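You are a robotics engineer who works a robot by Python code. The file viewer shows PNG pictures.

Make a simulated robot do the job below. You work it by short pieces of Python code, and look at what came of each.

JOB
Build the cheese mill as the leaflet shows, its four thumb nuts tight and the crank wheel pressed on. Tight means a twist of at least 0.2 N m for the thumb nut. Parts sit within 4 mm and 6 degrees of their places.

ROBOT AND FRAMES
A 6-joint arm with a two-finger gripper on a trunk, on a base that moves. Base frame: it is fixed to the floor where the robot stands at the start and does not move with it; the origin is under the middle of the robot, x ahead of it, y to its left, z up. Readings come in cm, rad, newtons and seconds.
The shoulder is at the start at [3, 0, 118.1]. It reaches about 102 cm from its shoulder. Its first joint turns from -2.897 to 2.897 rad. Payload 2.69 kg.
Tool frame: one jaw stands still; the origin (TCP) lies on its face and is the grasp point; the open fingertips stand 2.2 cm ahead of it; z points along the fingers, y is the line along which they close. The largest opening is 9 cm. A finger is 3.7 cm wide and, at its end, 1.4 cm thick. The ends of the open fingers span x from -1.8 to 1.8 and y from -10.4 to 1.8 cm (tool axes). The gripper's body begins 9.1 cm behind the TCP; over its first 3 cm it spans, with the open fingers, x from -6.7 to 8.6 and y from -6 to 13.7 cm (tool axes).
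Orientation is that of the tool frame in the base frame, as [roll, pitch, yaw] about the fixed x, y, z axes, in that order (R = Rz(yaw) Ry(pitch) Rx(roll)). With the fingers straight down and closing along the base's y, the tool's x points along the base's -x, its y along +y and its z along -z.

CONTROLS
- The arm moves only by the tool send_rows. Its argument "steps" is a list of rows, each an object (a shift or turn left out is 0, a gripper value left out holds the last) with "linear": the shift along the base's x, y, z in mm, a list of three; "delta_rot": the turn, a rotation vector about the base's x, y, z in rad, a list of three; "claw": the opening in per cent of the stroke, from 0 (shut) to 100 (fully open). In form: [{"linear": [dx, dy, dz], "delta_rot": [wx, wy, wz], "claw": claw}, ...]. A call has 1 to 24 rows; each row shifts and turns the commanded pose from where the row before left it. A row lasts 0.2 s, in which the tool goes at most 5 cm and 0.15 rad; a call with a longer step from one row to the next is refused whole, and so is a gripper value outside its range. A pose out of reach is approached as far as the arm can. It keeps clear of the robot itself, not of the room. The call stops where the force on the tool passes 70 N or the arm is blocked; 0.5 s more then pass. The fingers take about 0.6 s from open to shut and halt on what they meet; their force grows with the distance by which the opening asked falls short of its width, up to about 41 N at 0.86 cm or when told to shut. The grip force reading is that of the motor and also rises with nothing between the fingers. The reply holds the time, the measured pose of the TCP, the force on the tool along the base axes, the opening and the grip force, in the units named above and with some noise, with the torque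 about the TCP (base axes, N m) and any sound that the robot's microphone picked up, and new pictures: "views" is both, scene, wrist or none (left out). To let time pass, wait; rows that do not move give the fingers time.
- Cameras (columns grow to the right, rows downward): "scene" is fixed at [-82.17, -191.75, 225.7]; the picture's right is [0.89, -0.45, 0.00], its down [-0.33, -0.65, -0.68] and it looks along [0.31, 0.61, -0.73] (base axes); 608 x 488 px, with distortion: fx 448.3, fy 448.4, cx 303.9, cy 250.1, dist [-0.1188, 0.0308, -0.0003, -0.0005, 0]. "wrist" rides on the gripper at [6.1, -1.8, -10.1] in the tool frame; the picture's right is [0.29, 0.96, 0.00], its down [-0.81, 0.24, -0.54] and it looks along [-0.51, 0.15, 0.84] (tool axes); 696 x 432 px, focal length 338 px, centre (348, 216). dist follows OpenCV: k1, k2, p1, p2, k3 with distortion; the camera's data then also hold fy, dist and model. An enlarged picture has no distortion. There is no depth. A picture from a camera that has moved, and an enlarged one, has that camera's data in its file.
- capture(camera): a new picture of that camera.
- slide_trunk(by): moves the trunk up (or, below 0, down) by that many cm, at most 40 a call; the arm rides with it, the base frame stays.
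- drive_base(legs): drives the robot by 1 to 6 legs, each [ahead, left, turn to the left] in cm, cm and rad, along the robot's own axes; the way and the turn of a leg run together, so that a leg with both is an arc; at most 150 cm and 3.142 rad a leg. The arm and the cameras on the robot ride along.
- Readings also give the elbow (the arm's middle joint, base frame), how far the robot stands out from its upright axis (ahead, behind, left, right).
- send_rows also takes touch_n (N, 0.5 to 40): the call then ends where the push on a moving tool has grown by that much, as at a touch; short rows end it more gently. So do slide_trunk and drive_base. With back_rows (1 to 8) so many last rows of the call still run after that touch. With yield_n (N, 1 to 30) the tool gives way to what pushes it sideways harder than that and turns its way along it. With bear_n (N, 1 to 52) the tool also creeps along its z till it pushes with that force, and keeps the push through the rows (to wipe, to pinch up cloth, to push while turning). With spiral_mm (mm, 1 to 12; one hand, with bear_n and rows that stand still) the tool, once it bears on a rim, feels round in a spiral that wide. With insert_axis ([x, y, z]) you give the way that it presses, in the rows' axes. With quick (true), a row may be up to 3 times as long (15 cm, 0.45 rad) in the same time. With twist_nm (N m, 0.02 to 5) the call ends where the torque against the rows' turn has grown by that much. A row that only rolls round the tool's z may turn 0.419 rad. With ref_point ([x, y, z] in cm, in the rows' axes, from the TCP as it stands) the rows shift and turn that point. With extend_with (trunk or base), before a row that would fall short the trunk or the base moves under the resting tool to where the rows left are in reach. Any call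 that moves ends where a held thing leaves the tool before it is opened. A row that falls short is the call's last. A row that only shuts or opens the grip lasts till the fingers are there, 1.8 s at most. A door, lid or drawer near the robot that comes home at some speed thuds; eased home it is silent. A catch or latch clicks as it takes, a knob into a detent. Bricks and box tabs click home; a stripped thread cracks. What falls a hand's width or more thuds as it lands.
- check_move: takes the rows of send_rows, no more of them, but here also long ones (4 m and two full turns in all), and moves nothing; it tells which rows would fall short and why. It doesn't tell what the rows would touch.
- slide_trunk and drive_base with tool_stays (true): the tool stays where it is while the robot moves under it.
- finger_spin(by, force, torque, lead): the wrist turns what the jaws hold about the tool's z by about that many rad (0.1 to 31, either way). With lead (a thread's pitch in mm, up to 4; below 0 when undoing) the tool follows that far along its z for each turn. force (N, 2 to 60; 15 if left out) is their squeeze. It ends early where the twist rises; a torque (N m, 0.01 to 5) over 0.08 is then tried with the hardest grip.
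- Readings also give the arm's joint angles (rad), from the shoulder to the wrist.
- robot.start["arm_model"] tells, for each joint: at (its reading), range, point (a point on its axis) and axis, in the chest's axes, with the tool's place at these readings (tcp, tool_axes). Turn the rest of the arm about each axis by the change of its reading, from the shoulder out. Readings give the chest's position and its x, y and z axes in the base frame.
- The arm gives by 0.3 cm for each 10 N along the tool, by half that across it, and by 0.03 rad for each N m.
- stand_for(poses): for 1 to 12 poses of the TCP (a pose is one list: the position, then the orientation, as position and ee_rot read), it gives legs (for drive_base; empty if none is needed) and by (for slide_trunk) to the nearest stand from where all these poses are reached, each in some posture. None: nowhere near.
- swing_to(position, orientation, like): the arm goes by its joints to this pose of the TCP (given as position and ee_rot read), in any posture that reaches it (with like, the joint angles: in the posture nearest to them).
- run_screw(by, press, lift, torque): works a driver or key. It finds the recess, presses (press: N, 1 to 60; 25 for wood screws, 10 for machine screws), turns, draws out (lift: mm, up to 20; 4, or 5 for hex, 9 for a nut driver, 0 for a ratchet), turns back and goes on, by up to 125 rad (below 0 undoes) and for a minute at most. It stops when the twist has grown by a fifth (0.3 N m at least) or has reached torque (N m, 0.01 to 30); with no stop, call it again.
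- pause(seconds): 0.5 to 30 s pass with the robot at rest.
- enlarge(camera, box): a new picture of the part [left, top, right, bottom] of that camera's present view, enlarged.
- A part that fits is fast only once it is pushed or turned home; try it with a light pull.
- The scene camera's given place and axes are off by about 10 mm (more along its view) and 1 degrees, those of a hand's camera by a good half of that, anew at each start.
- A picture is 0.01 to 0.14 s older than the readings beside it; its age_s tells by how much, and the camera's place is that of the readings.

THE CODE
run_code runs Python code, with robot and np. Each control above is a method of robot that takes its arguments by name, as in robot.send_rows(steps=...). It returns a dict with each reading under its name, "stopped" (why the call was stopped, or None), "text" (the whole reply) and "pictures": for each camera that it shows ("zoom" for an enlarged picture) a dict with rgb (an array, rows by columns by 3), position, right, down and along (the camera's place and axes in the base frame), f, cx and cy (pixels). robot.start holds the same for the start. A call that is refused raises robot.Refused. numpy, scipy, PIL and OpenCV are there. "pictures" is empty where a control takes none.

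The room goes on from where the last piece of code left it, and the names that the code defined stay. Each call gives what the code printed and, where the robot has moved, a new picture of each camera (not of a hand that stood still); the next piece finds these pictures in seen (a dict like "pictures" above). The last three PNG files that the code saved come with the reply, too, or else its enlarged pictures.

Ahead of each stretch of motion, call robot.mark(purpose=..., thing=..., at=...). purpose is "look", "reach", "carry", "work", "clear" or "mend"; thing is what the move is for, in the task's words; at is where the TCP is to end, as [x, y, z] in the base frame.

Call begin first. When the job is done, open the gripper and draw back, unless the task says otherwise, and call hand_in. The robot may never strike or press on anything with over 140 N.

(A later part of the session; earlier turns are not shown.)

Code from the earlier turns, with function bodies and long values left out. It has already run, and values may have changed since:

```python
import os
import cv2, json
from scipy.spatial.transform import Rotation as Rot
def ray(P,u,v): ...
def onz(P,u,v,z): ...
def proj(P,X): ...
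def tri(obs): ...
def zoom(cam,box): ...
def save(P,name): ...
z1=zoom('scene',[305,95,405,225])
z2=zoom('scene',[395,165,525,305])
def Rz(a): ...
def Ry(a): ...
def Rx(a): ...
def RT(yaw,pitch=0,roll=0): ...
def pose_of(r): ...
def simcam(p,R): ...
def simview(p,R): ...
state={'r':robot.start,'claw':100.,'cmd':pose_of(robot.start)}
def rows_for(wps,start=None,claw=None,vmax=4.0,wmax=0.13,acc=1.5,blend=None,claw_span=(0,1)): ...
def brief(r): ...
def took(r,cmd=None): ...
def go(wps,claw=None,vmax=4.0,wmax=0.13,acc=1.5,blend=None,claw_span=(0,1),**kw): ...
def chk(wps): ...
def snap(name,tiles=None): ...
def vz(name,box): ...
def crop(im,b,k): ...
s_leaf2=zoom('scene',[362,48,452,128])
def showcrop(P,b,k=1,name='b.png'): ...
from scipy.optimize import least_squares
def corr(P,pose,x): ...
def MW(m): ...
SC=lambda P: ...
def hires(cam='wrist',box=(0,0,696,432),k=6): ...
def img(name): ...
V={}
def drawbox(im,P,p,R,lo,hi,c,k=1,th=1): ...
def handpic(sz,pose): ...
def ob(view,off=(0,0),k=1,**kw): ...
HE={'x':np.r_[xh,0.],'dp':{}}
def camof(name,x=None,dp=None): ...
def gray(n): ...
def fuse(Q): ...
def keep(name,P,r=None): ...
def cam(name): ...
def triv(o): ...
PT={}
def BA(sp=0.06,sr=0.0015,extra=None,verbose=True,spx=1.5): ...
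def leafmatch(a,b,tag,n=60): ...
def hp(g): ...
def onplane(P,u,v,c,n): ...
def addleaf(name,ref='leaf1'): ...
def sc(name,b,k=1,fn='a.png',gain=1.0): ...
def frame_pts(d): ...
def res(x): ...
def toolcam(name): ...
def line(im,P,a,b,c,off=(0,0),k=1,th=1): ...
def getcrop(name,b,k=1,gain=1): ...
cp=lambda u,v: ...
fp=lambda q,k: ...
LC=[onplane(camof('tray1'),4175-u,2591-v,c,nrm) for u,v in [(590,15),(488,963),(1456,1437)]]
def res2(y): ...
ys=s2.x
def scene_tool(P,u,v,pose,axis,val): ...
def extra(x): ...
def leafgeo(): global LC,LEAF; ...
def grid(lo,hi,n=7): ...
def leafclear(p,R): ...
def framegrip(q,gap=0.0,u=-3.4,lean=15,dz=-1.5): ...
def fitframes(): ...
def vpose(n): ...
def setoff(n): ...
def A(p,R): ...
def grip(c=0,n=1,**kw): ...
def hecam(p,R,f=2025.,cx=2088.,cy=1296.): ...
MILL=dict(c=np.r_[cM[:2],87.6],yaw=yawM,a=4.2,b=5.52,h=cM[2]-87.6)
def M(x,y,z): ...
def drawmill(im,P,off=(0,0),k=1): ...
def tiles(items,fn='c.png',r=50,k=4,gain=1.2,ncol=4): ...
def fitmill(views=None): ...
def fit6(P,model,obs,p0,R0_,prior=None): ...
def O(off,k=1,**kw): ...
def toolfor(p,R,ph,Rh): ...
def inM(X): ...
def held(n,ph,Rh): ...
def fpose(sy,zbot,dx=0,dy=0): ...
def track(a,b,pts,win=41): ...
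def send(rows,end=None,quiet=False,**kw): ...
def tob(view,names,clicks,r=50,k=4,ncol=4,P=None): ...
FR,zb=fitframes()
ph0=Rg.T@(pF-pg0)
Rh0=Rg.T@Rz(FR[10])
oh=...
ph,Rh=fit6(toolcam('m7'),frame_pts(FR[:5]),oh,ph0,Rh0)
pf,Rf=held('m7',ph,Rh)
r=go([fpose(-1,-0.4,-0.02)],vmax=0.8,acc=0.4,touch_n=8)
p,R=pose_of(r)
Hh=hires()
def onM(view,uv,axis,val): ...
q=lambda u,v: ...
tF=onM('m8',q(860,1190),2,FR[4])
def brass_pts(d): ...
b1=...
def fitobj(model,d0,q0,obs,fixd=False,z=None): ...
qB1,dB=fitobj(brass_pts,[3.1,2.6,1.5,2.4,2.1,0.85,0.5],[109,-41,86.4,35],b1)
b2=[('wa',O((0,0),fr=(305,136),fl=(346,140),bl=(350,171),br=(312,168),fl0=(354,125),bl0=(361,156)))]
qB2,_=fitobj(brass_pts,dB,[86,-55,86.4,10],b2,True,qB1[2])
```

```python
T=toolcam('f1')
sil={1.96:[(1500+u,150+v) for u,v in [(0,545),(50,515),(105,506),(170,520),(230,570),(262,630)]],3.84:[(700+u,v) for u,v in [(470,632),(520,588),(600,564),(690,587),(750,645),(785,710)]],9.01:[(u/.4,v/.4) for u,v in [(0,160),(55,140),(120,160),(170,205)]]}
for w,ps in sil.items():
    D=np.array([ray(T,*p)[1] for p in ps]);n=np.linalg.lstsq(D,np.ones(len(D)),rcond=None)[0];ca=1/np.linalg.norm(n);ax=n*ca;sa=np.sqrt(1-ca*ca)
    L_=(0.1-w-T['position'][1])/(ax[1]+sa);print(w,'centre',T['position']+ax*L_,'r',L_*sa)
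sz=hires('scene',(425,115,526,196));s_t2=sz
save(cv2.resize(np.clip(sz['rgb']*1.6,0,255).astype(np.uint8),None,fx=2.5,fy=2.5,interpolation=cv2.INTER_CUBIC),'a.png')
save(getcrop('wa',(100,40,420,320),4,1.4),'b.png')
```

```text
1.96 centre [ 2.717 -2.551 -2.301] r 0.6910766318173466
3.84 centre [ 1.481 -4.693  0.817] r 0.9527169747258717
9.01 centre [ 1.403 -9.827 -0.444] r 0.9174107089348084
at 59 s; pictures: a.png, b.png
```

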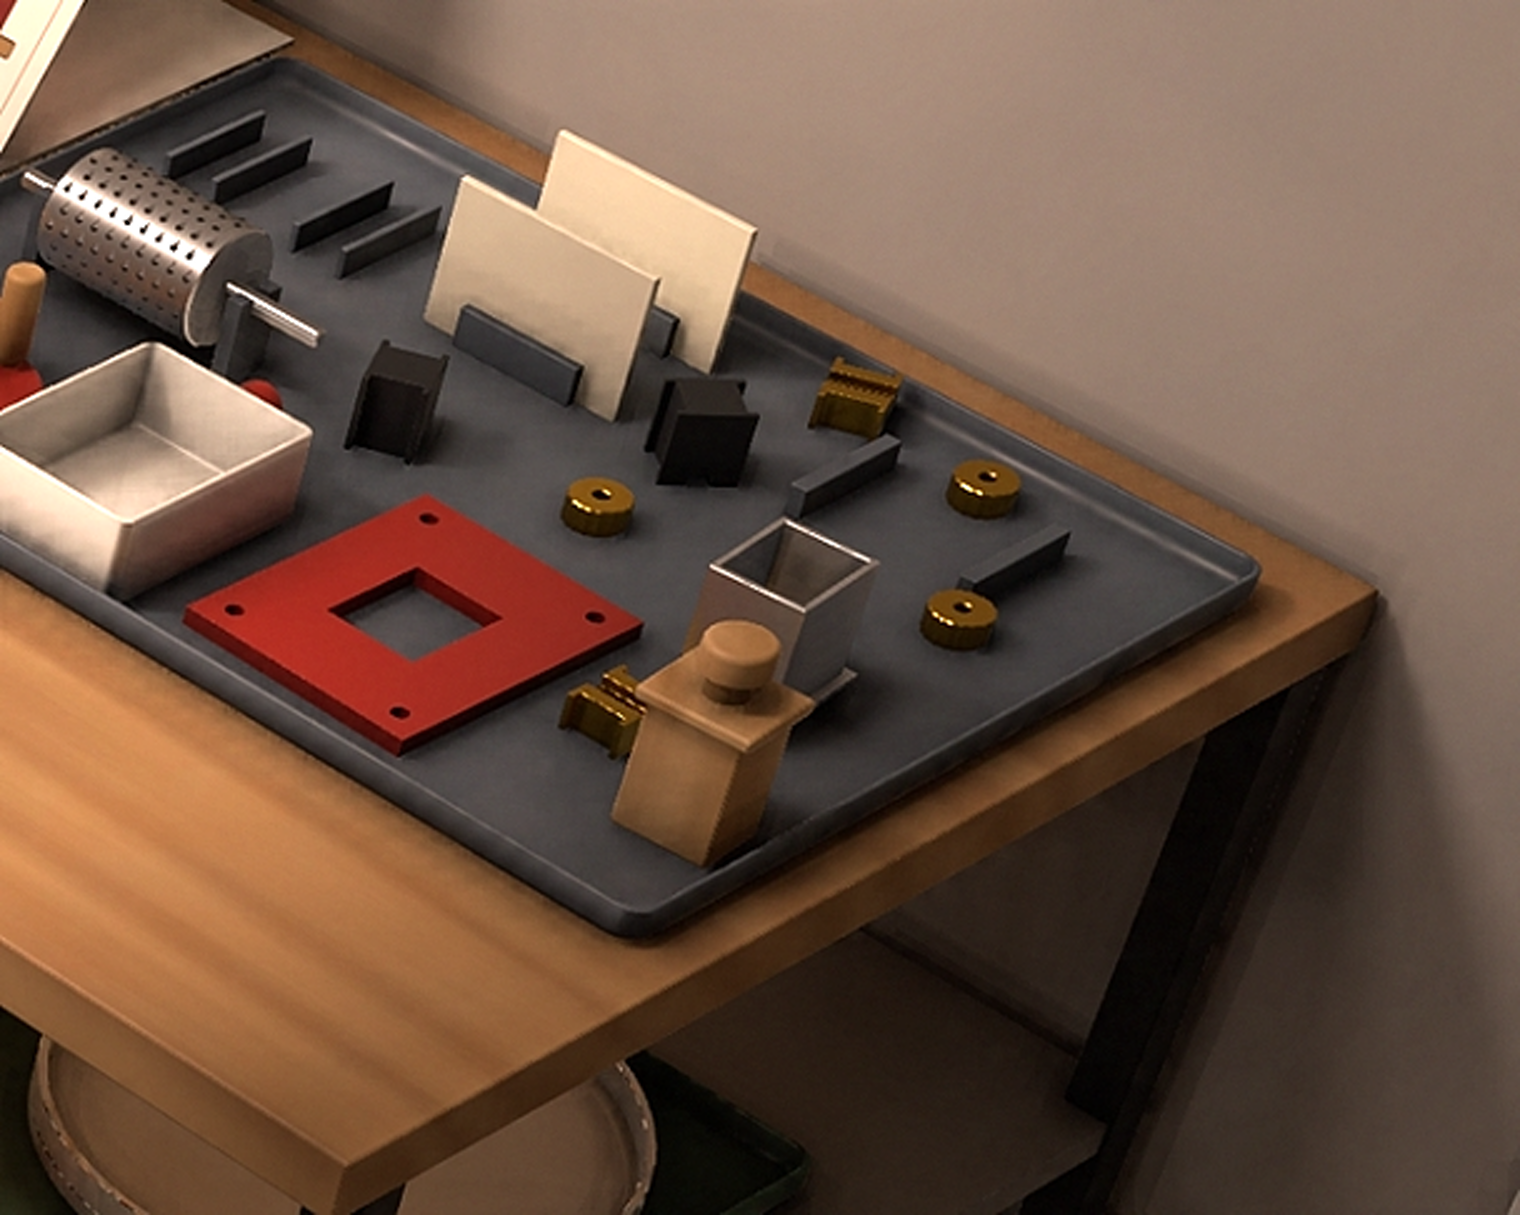

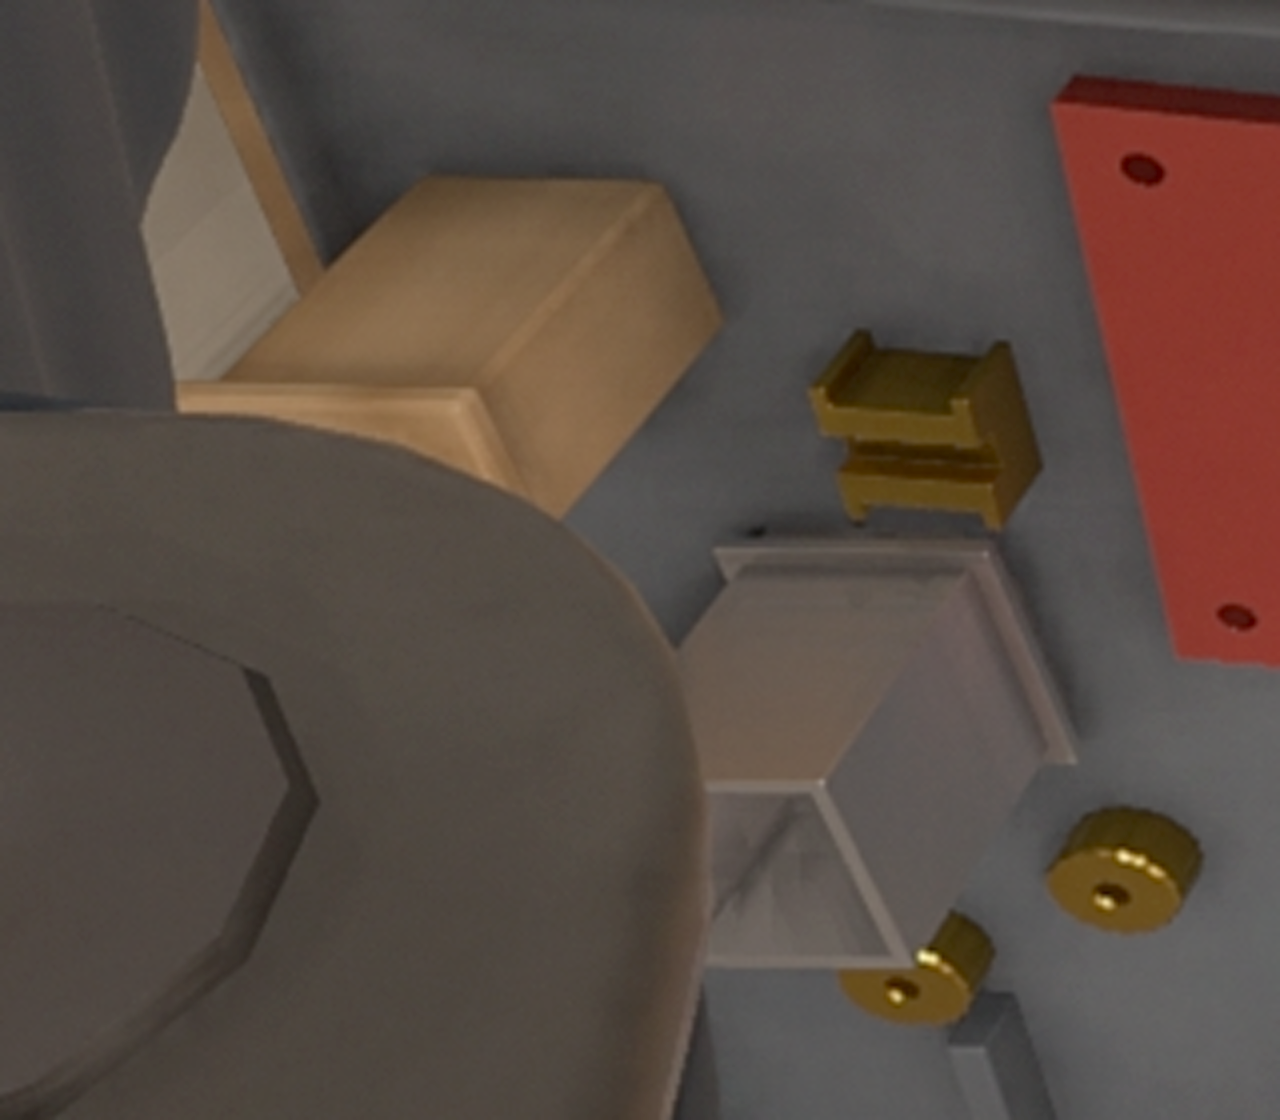

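```python
FR,zb=fitframes();leafgeo()
fp=lambda q,k:np.r_[q[:2],zb+FR[4]]+Rz(q[2])@frame_pts(FR[:5])[k]
k=2.5
sobs=[(LC[0],s_leaf2,493/2,81/2),(LC[1],s_leaf2,240/2,606/2),(LC[2],s_leaf2,783/2,906/2),(PT['tFR'],s_leaf2,134/2,679/2),(PT['tFL'],s_leaf2,33/2,584/2),(PT['tBR'],s_leaf2,279/2,648/2),(PT['tBL'],s_leaf2,176/2,553/2),
(fp(FR[5:8],'hf'),s_leaf2,971/2,735/2),(fp(FR[8:],'hb'),s_leaf2,1190/2,740/2),
(PT['n1'],s_t2,602/k,494/k),(PT['n2'],s_t2,987/k,476/k),(PT['n4'],s_t2,962/k,607/k),(PT['h1'],s_t2,594/k,618/k),(PT['h2'],s_t2,428/k,519/k)]
s2=least_squares(res2,ys,loss='soft_l1');ys=s2.x;print(ys,s2.fun)
Pw=camof('w0');print('legs wrist',onz(Pw,503/2.3,121/2.3,0),onz(Pw,1100/2.3,198/2.3,0),'scene',onz(SC(z1),203,457,0),onz(SC(z2),163,456,0))
for a,b in [((1121,213),(205,410)),((1191,260),(209,313)),((1301,334),(213,207)),((1557,441),(201,73))]: print(tri([(Pw,a[0]/2.3,a[1]/2.3),(SC(z1),*b)]))
print('table right corner',onz(SC(s_t2),347/k,1165/k,85.9),onz(SC(s_t2),1378/k,592/k,85.9))
sb=hires('scene',(300,230,401,311));save(cv2.resize(np.clip(sb['rgb']*2.,0,255).astype(np.uint8),None,fx=2,fy=2,interpolation=cv2.INTER_CUBIC),'a.png')
def pose6(p,R): return [float(x) for x in p]+[float(x) for x in Rot.from_matrix(R).as_euler('xyz')]
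gB1=qB1[:3]+Rz(qB1[3])@[0,dB[1]/2,2.25]
print(robot.stand_for(poses=[pose6(gB1,RT(qB1[3])),pose6(gB1+[0,0,5],RT(qB1[3])),pose6(PT['n2']+[-0.5,1.1,1.2],RT(25)),pose6(M(4.2,6.7,18),RT(-4))])['text'])
for ln in (0,2,3,5):
    print(ln);chk([([90,-40,105],RT(qB1[3],ln)),(gB1+[0,0,4],None),(gB1,None)])
```

```text
0.9051826608160795
[ 0.021 -0.001 -0.003  0.723 -0.131 -0.646] [-0.013 -0.477 -0.503 -0.421  0.837  3.053  0.076 -0.066 -0.124  0.262  0.58  -0.516  0.054  0.37  -0.069  0.137  0.149 -0.113 -0.806  1.028 -0.756 -1.087
  0.108  0.005  0.129 -0.705  0.286  0.407  1.367 -0.094 -0.219  0.723 -0.131 -0.646]
legs wrist [ 62.326 -67.227   0.   ] [47.603 26.403  0.   ] scene [47.494 25.419  0.   ] [ 62.813 -68.653   0.   ]
(array([47.326, 24.952, 12.947]), array([0.092, 0.092]))
(array([47.387, 25.007, 36.74 ]), array([0.136, 0.136]))
(array([47.874, 26.213, 59.344]), array([0.011, 0.011]))
(array([44.81 , 26.799, 86.125]), array([0.037, 0.037]))
table right corner [ 60.449 -69.662  85.9  ] [119.417 -60.188  85.9  ]
legs: None
by: None
0
would fall short: row 2, 3 (row 2: the arm is stretched; short by 0.4 cm and 0.0 rad; no clear posture reaches the last pose from here; it does with the base 10.0 cm ahead and 0.0 to the left; it does with the tool turned by [0.297, -0.436, 0.0] rad about the base axes; with extend_with the robot looks for a place from which the rows are in reach)
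2
every row is in reach
3
every row is in reach
5
every row is in reach
at 59 s; pictures: scene, wrist, a.png
```

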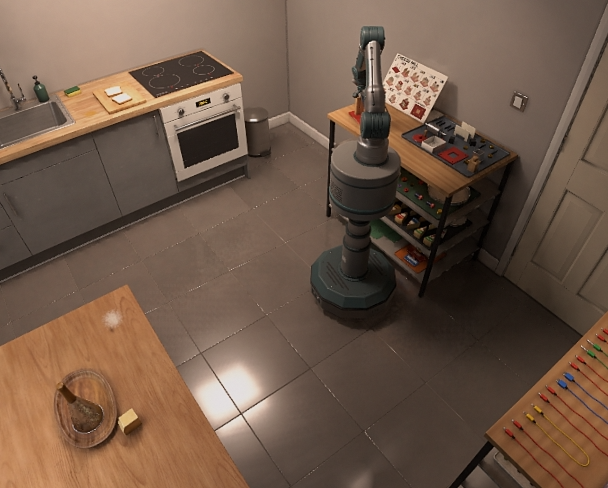

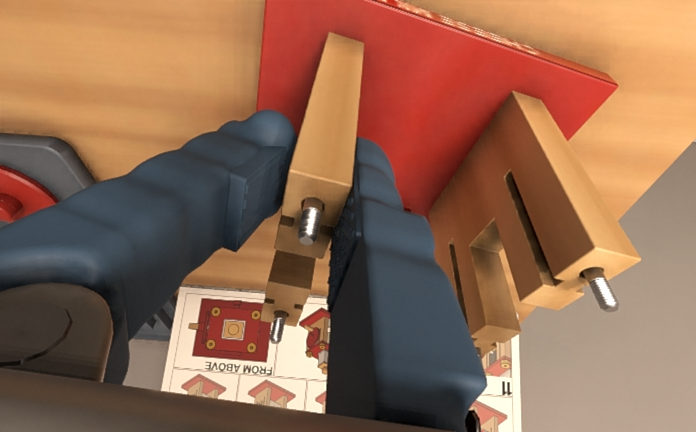

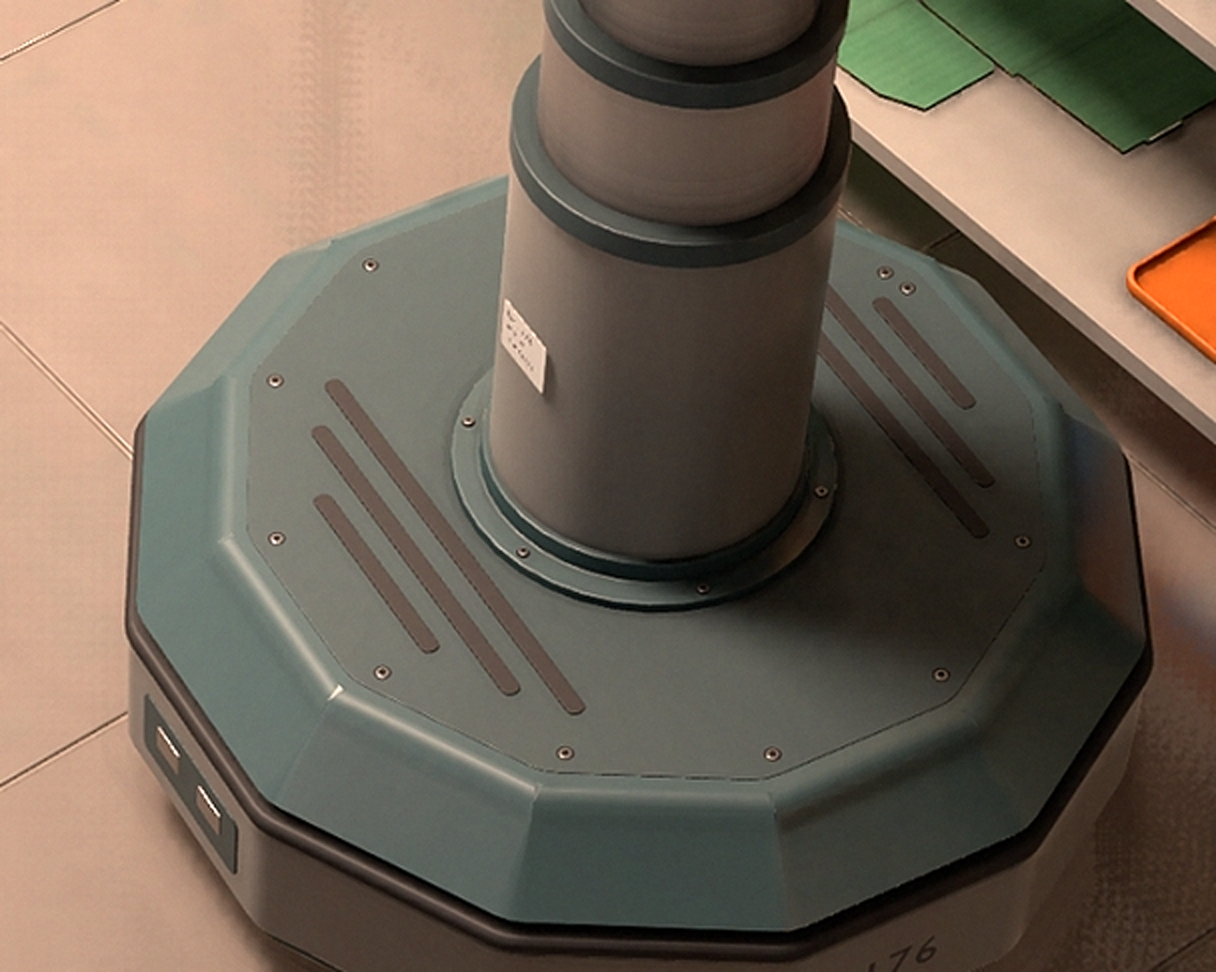

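```python
def ortho(P,rgb,z,x0,x1,y0,y1,s=40):
    xs=np.arange(x1,x0,-1/s);ys_=np.arange(y1,y0,-1/s);Xg,Yg=np.meshgrid(xs,ys_,indexing='ij')
    uv=proj(P,np.c_[Xg.ravel(),Yg.ravel(),np.full(Xg.size,z)]).astype(np.float32).reshape(*Xg.shape,2)
    im=cv2.remap(np.array(rgb),uv[...,0],uv[...,1],cv2.INTER_LINEAR);im=(255*(im/255.)**(1/1.5)).astype(np.uint8)
    for x in range(int(np.ceil(x0)),int(x1)+1):
        if x%2==0: cv2.putText(im,str(x),(2,int((x1-x)*s)+4),0,0.4,(0,255,255),1)
    for y in range(int(np.ceil(y0)),int(y1)+1):
        if y%2==0: cv2.putText(im,str(y),(int((y1-y)*s)-12,12),0,0.4,(0,255,255),1)
    return im,lambda p:(int(round((y1-p[1])*s)),int(round((x1-p[0])*s)))
def tipc(w):
    y=-(w+0.83);return np.array([0,y,-8.3+np.sqrt(9.17**2-(y+5.1)**2)])
def drawfing(im,f,p,R,w):
    for poly,c in (([(-1.85,0.1),(1.85,0.1),(1.85,1.8),(-1.85,1.8)],(0,255,0)),([(-1.85,1.8),(1.85,1.8),(1.85,3.3),(-1.85,3.3)],(0,120,0)),([(-1.4,-w+.1),(1.4,-w+.1),(2.33,-w-.83),(1.4,-w-1.76),(-1.4,-w-1.76),(-2.33,-w-.83)],(255,0,0))):
        cv2.polylines(im,[np.array([f(p+R@[a,b,0]) for a,b in poly])],True,c,1,cv2.LINE_AA)
im,f=ortho(camof('tray1'),img('tray1'),87.4,88,116,-62,-30)
drawfing(im,f,gB1+Rz(qB1[3])@[0,0.2,0],RT(qB1[3]),3.3);save(im,'a.png')
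im,f=ortho(SC(s_t2),s_t2['rgb'],86.25,74,100,-68,-44);gB2=qB2[:3]+Rz(qB2[3])@[0,dB[1]/2,2.25]
drawfing(im,f,gB2+Rz(qB2[3])@[0,0.2,0],RT(qB2[3]),3.3);save(im,'b.png')
Pa=camof('wa')
for uv in [(432,177),(660,184),(722,320)]: print(onz(Pa,100+uv[0]/4,40+uv[1]/4,86.25))
print(tri([(Pa,100+470/4,40+390/4),(SC(s_t2),636/2.5,692/2.5)]),onz(SC(s_t2),612/2.5,818/2.5,86.25),onz(SC(s_t2),706/2.5,868/2.5,86.25))
```

```text
[ 83.017 -62.25   86.25 ]
[ 82.153 -58.493  86.25 ]
[ 85.23  -57.737  86.25 ]
(array([ 81.611, -58.189,  91.936]), array([0.1, 0.1])) [ 82.368 -58.295  86.25 ] [ 83.311 -62.326  86.25 ]
at 59 s; pictures: a.png, b.png
```

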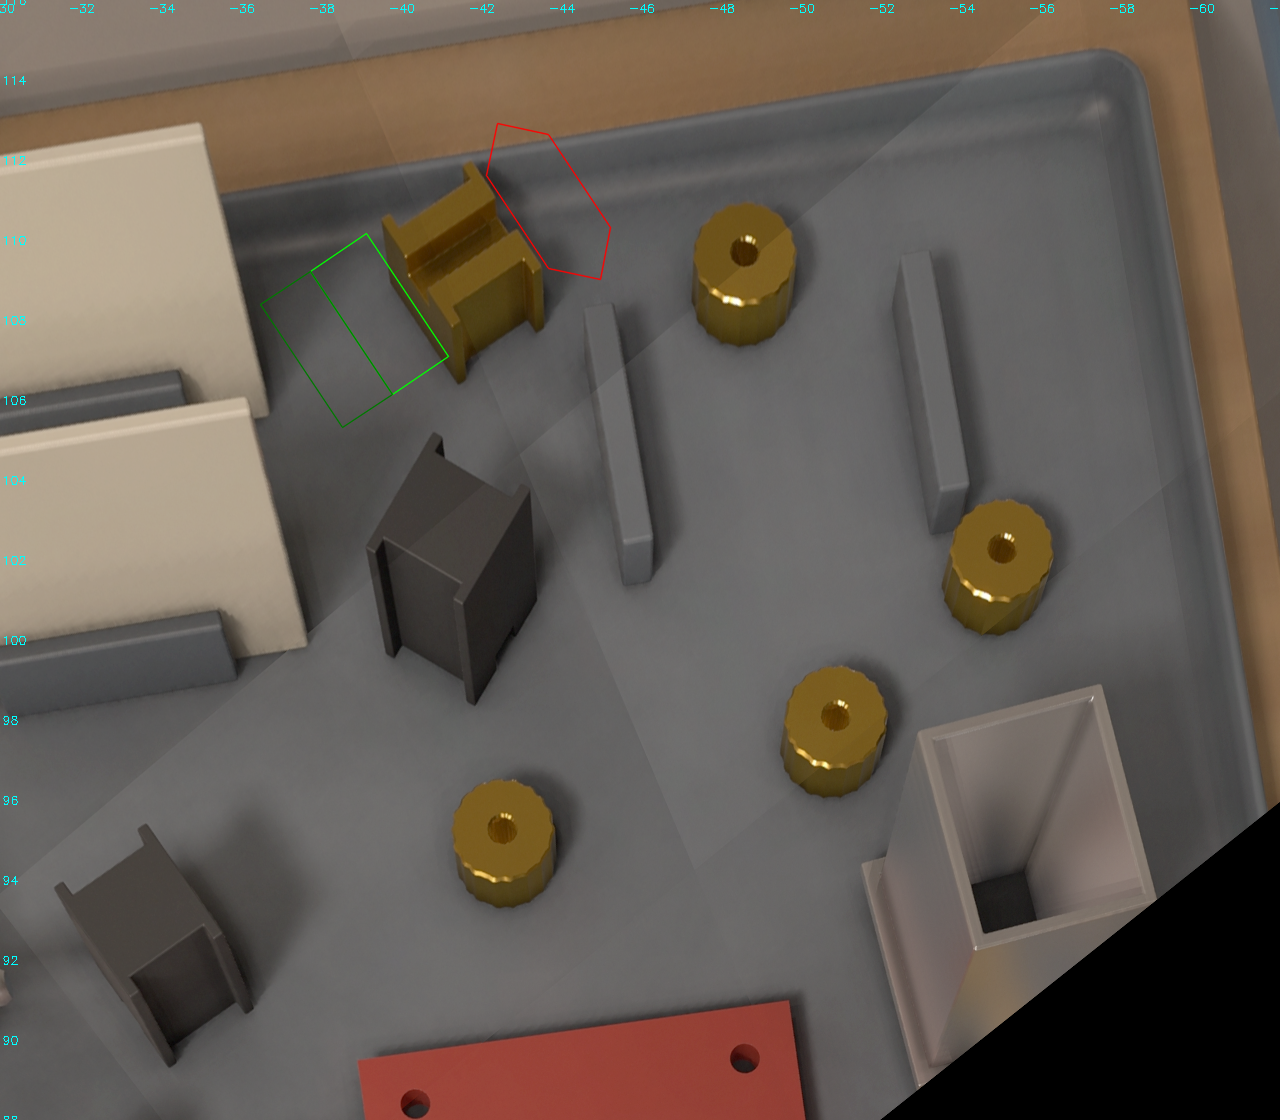

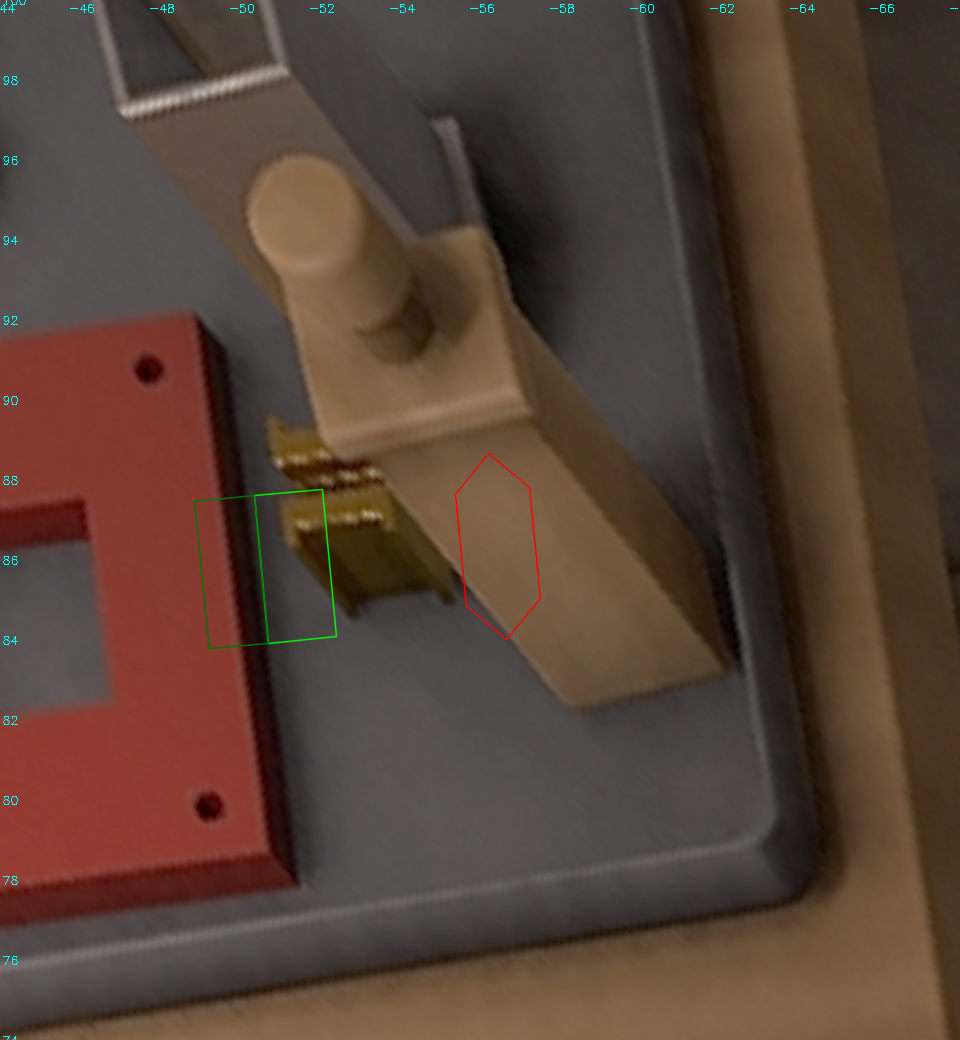

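```python
T=toolcam('f2')
def tx(uv,X,k=0.4):
    o,d=ray(T,uv[0]/k,uv[1]/k);return o+d*(X-o[0])/d[0]
for X in (1.4,1.85):
    print('mov outer',X,np.array([tx(uv,X)[1:] for uv in [(470,254),(412,266),(393,288),(330,318),(310,338),(240,370),(195,410),(110,445),(0,512)]]).round(2).tolist())
    print('fix outer',X,np.array([tx(uv,X)[1:] for uv in [(857,328),(900,342),(935,385),(948,430),(968,503),(1018,517),(1042,580),(1045,630),(1090,705),(1168,915)]]).round(2).tolist())
print('disc',tx((70,793),2.2),tx((70,793),1.85))
print('pad',[tx(uv,1.75) for uv in [(577,316),(501,400),(461,383)]])
sc('m7',(0,300,1200,1350),1,'a.png',1.3)
```

```text
mov outer 1.4 [[-5.97, 2.01], [-6.4, 0.91], [-6.26, -0.04], [-6.42, -1.4], [-6.34, -2.03], [-6.5, -3.1], [-6.38, -4.02], [-6.57, -4.84], [-6.59, -5.95]]
fix outer 1.4 [[0.55, 3.55], [1.4, 3.43], [1.9, 1.73], [1.9, 0.02], [1.9, -2.12], [2.6, -2.17], [2.62, -3.55], [2.42, -4.51], [2.64, -5.56], [2.64, -7.72]]
mov outer 1.85 [[-5.55, 0.8], [-5.95, -0.2], [-5.82, -1.06], [-5.97, -2.3], [-5.89, -2.87], [-6.03, -3.84], [-5.93, -4.68], [-6.1, -5.42], [-6.12, -6.43]]
fix outer 1.85 [[0.37, 2.2], [1.14, 2.09], [1.59, 0.55], [1.6, -1.01], [1.59, -2.95], [2.23, -3.0], [2.25, -4.25], [2.06, -5.12], [2.27, -6.08], [2.27, -8.04]]
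disc [ 2.2   -4.065 -8.615] [ 1.85  -4.289 -8.395]
pad [array([ 1.75 , -3.75 , -0.185]), array([ 1.75 , -3.848, -3.025]), array([ 1.75 , -4.33 , -2.865])]
at 59 s; pictures: a.png
```

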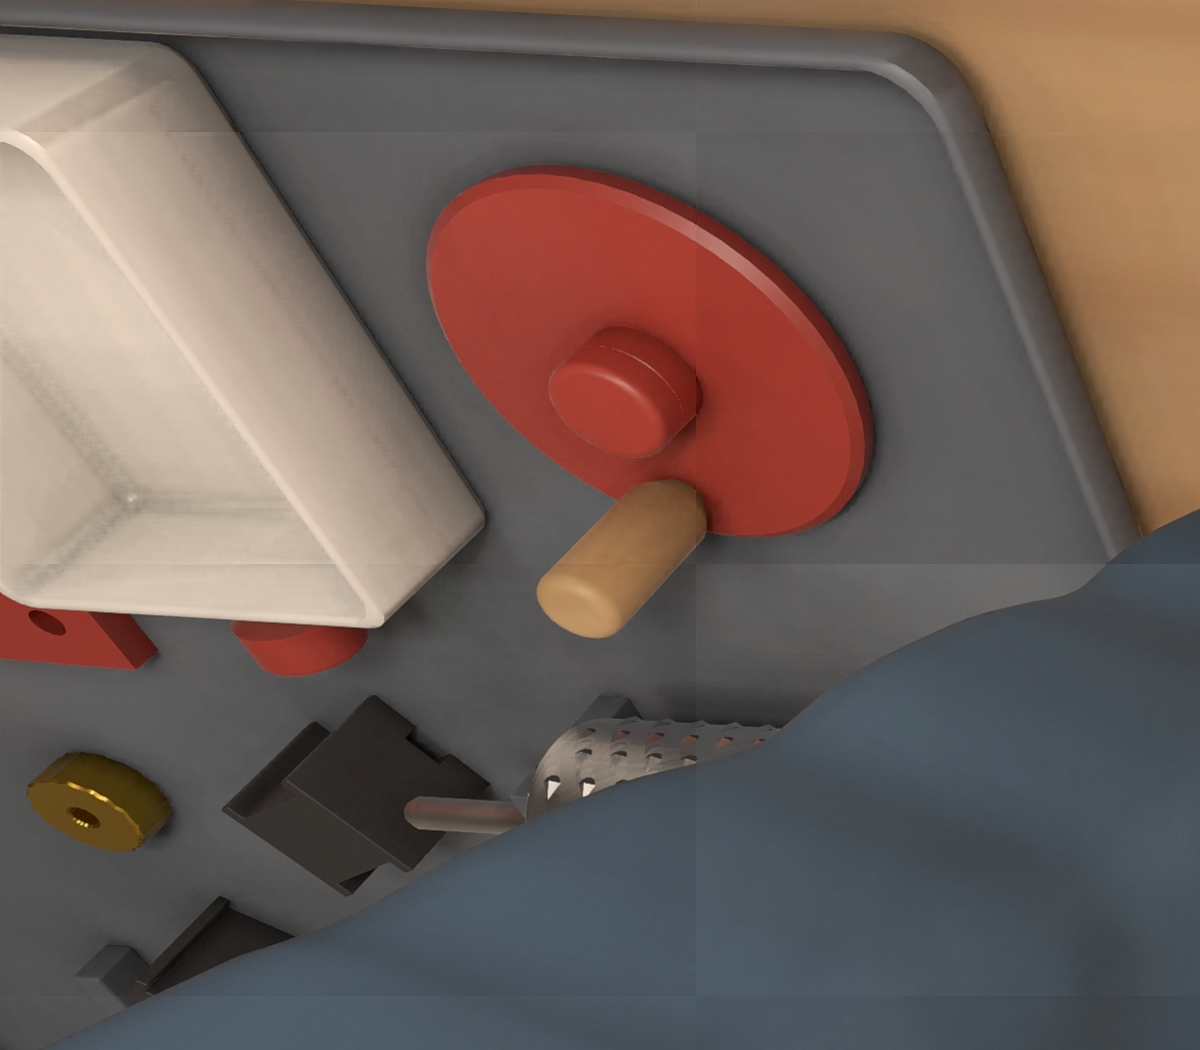

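```python
sA=hires('scene',(380,40,481,121));sB=hires('scene',(380,50,481,131))
T=toolcam('f1')
for w,Ps,uv,vn,ft in ((9.01,sA,(782/2.5,850/2.5),'f1',(578/2.5,822/2.5)),(3.84,sB,(727/2,696/2),'f2',(652/2,680/2))):
    D=np.array([ray(T,*p)[1] for p in sil[w]]);n=np.linalg.lstsq(D,np.ones(len(D)),rcond=None)[0];ca=1/np.linalg.norm(n);ax=n*ca;sa=np.sqrt(1-ca*ca)
    p,R=vpose(vn)
    for nm,uv_,ax_,sa_ in (('cap',uv,ax,sa),('fixed tip',ft,ray(T,*cp(318,76))[1],0)):
        o,d=ray(SC(Ps),*uv_);o=R.T@(o-p);d=R.T@d
        t=np.linalg.lstsq(np.c_[ax_,-d],o-T['position'],rcond=None)[0];print(w,nm,T['position']+ax_*t[0],o+d*t[1],'r',t[0]*sa_)
fl=sorted(os.listdir('pics'));print(len(fl),fl[:12])
save(np.zeros((8,8,3),np.uint8),'a.png')
```

```text
9.01 cap [ 1.467 -9.718 -0.584] [ 1.354 -9.785 -0.688] r 0.9054533553374505
9.01 fixed tip [1.913 0.323 2.012] [ 1.606 -0.016  1.955] r 0.0
3.84 cap [ 1.464 -4.704  0.86 ] [ 1.441 -4.715  0.848] r 0.956067056913213
3.84 fixed tip [1.878 0.337 2.118] [1.614 0.115 2.059] r 0.0
1014 ['000_scene.json', '000_scene.png', '000_wrist.json', '000_wrist.png', '001_scene.json', '001_scene.png', '001_wrist.json', '001_wrist.png', '002_zoom.json', '002_zoom.png', '003_zoom.json', '003_zoom.png']
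at 59 s; pictures: a.png
```

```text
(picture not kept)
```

```python
ITEMS={'B2':qB2[:3],'push':np.array([84,-60,92.]),'hop':np.array([92,-55,92.]),'n1':PT['n1'],'n2':PT['n2'],'n3':PT['n3'],'n4':PT['n4'],'B1':qB1[:3],'lid':np.array([84,-45,86.8]),'k1':PT['k1a'],'k2':np.array([101,-41,89.])}
bg=np.array(img('f2')[::6,::6])//2;ims=[]
for p,yw in (([73,-38,106],-105),([74,-42,106],-115),([76,-46,106],-125),([86,-55,101],-174.5)):
    im=bg.copy();P=hecam(p,RT(yw))
    for n,X in ITEMS.items():
        uv=(proj(P,X)[0]/6).astype(int);cv2.circle(im,tuple(map(int,uv)),4,(0,255,0),-1);cv2.putText(im,n,tuple(map(int,uv+5)),0,0.5,(255,255,0),1)
    ims.append(im)
chk([([59,5.5,106],None),([74,-42,106],RT(-115)),([86,-55,101],RT(-174.5,0,5)),([86,-55.3,88.4],None)])
save(np.vstack([np.hstack(ims[:2]),np.hstack(ims[2:])]),'a.png')
print(RT(-174.5,0,5)@tipc(2.67),RT(-174.5,0,5)[:,2])
```

```text
every row is in reach
[-0.328  3.407 -1.032] [ 0.008 -0.087 -0.996]
at 59 s; pictures: scene, wrist, a.png
```

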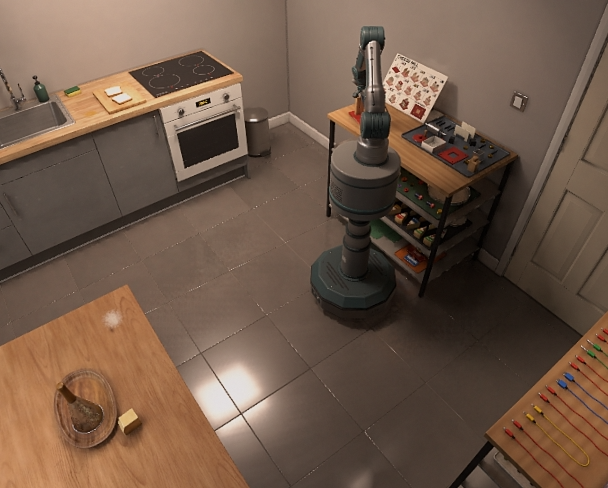

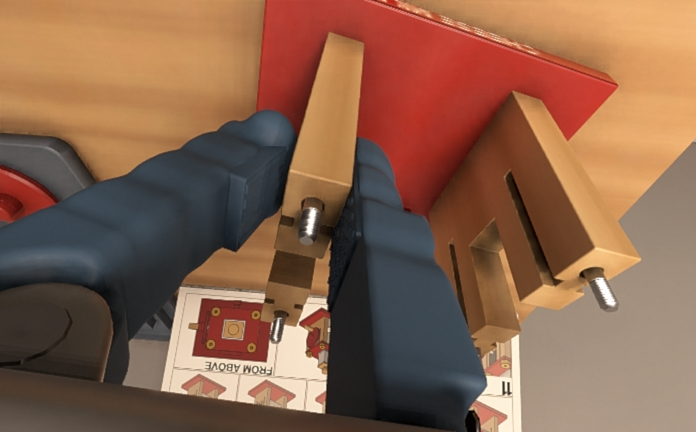

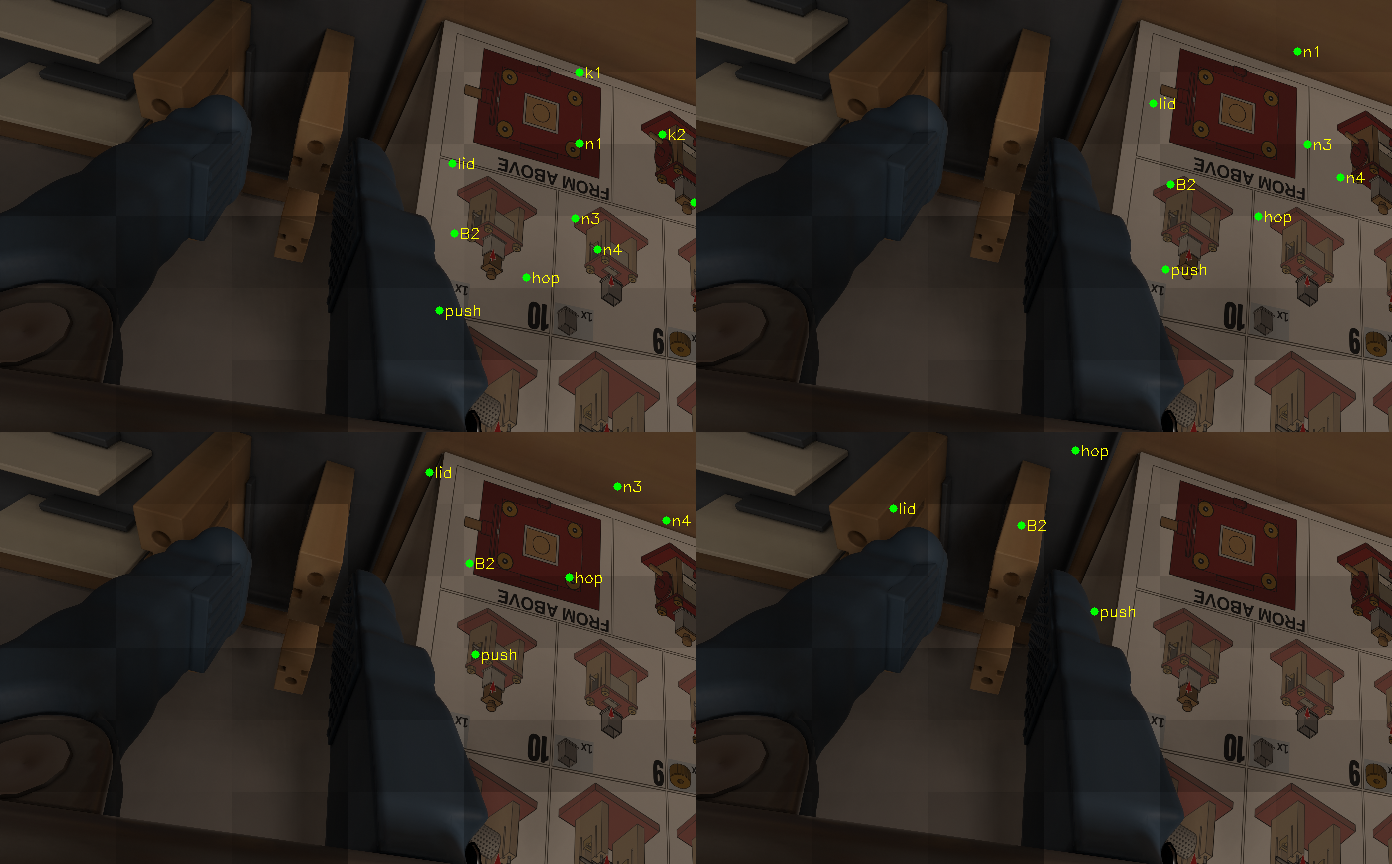

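```python
robot.mark(purpose='clear',thing='side frame',at=list(state['cmd'][0]+[0,0,8]))
r=grip(38)
c,C=state['cmd']
r=go([(c+C[:,1]*0.3+[0,0,1.0],C),(c+C[:,1]*0.3+[0,0,7.5],C)],vmax=3,acc=1.2,blend=0.8)
robot.mark(purpose='reach',thing='brass bearing',at=[86.2,-55.3,88.5])
r=go([([75,-43,106],RT(-118))],wmax=0.145)
Hh=hires();keep('t3',Hh);print(V['t3']['pose'][0])
sc('t3',(2450,100,4176,2100),0.85,'a.png',1.3)
```

```text
t 59.2 pos [58.84, 5.14, 97.66] rot [-3.136, 0.266, 3.07] F [0.8, 0.2, -0.3] T [0.0, 0.0, -0.04] w 3.44 ff 0.4 STOP: None
t 60.7 pos [58.9, 5.55, 105.17] rot [-3.136, 0.266, 3.07] F [-0.7, -1.1, 0.6] T [-0.01, 0.02, 0.03] w 3.44 ff 0.1 STOP: None
t 65.4 pos [74.93, -43.03, 105.63] rot [-3.139, 0.003, 1.081] F [-0.1, 0.2, -0.8] T [-0.02, 0.04, -0.01] w 3.44 ff 0.0 STOP: None
[ 74.847 -43.031 105.666]
at 65 s; pictures: scene, wrist, a.png
```

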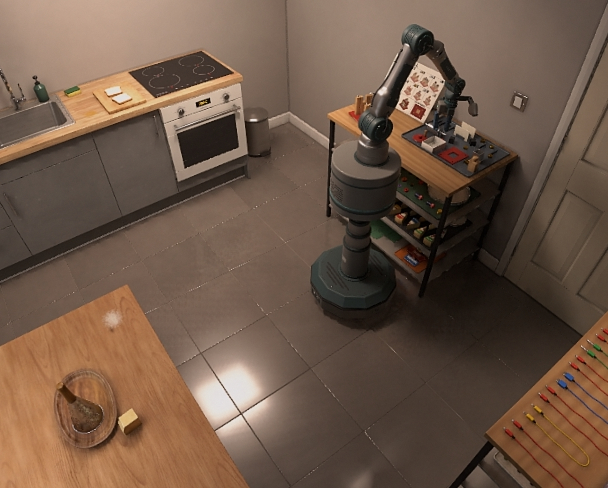

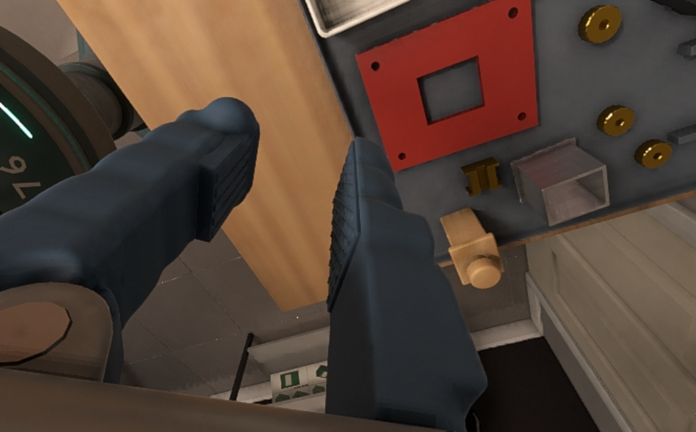

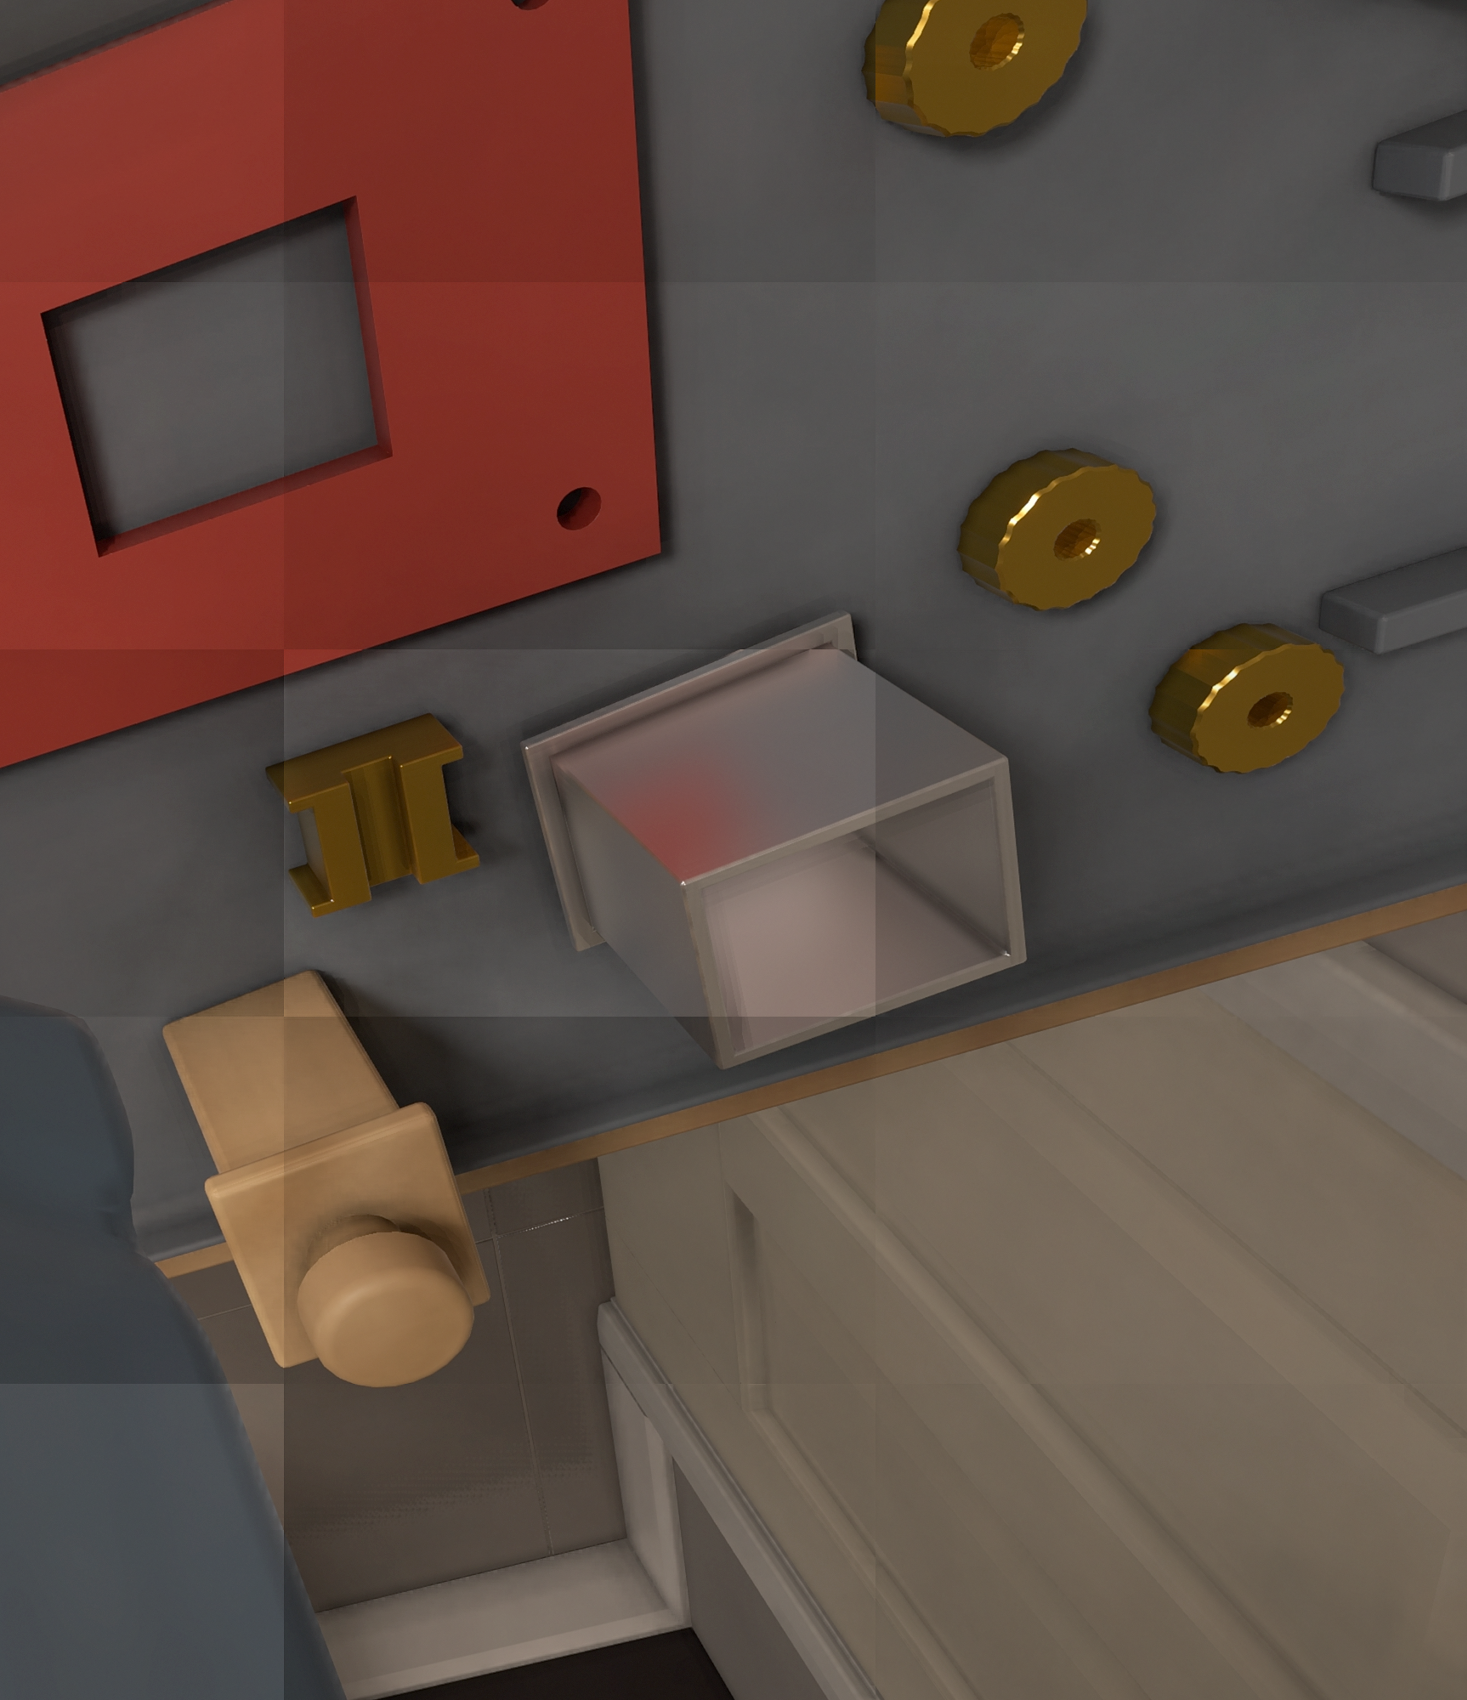

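```python
sc('t3',(2100,0,3350,1100),1.2,'b.png',1.3);sc('t3',(2720,900,3060,1220),3,'c.png',1.6)
ob('t3',(2450,100),0.85,n1=(996,41),n3=(1077,539),n4=(1270,709),h1=(578,508),lc1=(661,552),w1=(392,456),w2=(357,196),hoFL=(681,883),hoBL=(1008,757),hoBR=(1027,960),hoFR=(723,1069),hfBL=(850,613),hfFL=(521,745))
ob('tray1',(600,0),w1=(980,116),w2=(1196,241),hoFL=(483,113),hoBL=(472,390),hoBR=(222,291),hoFR=(208,3),hfBL=(593,305))
ob('wa',(100,40),4,hfFL=(992,548),hfBL=(1077,762),hoFL=(822,783),hoBL=(912,966))
```

```text
at 65 s; pictures: b.png, c.png
```

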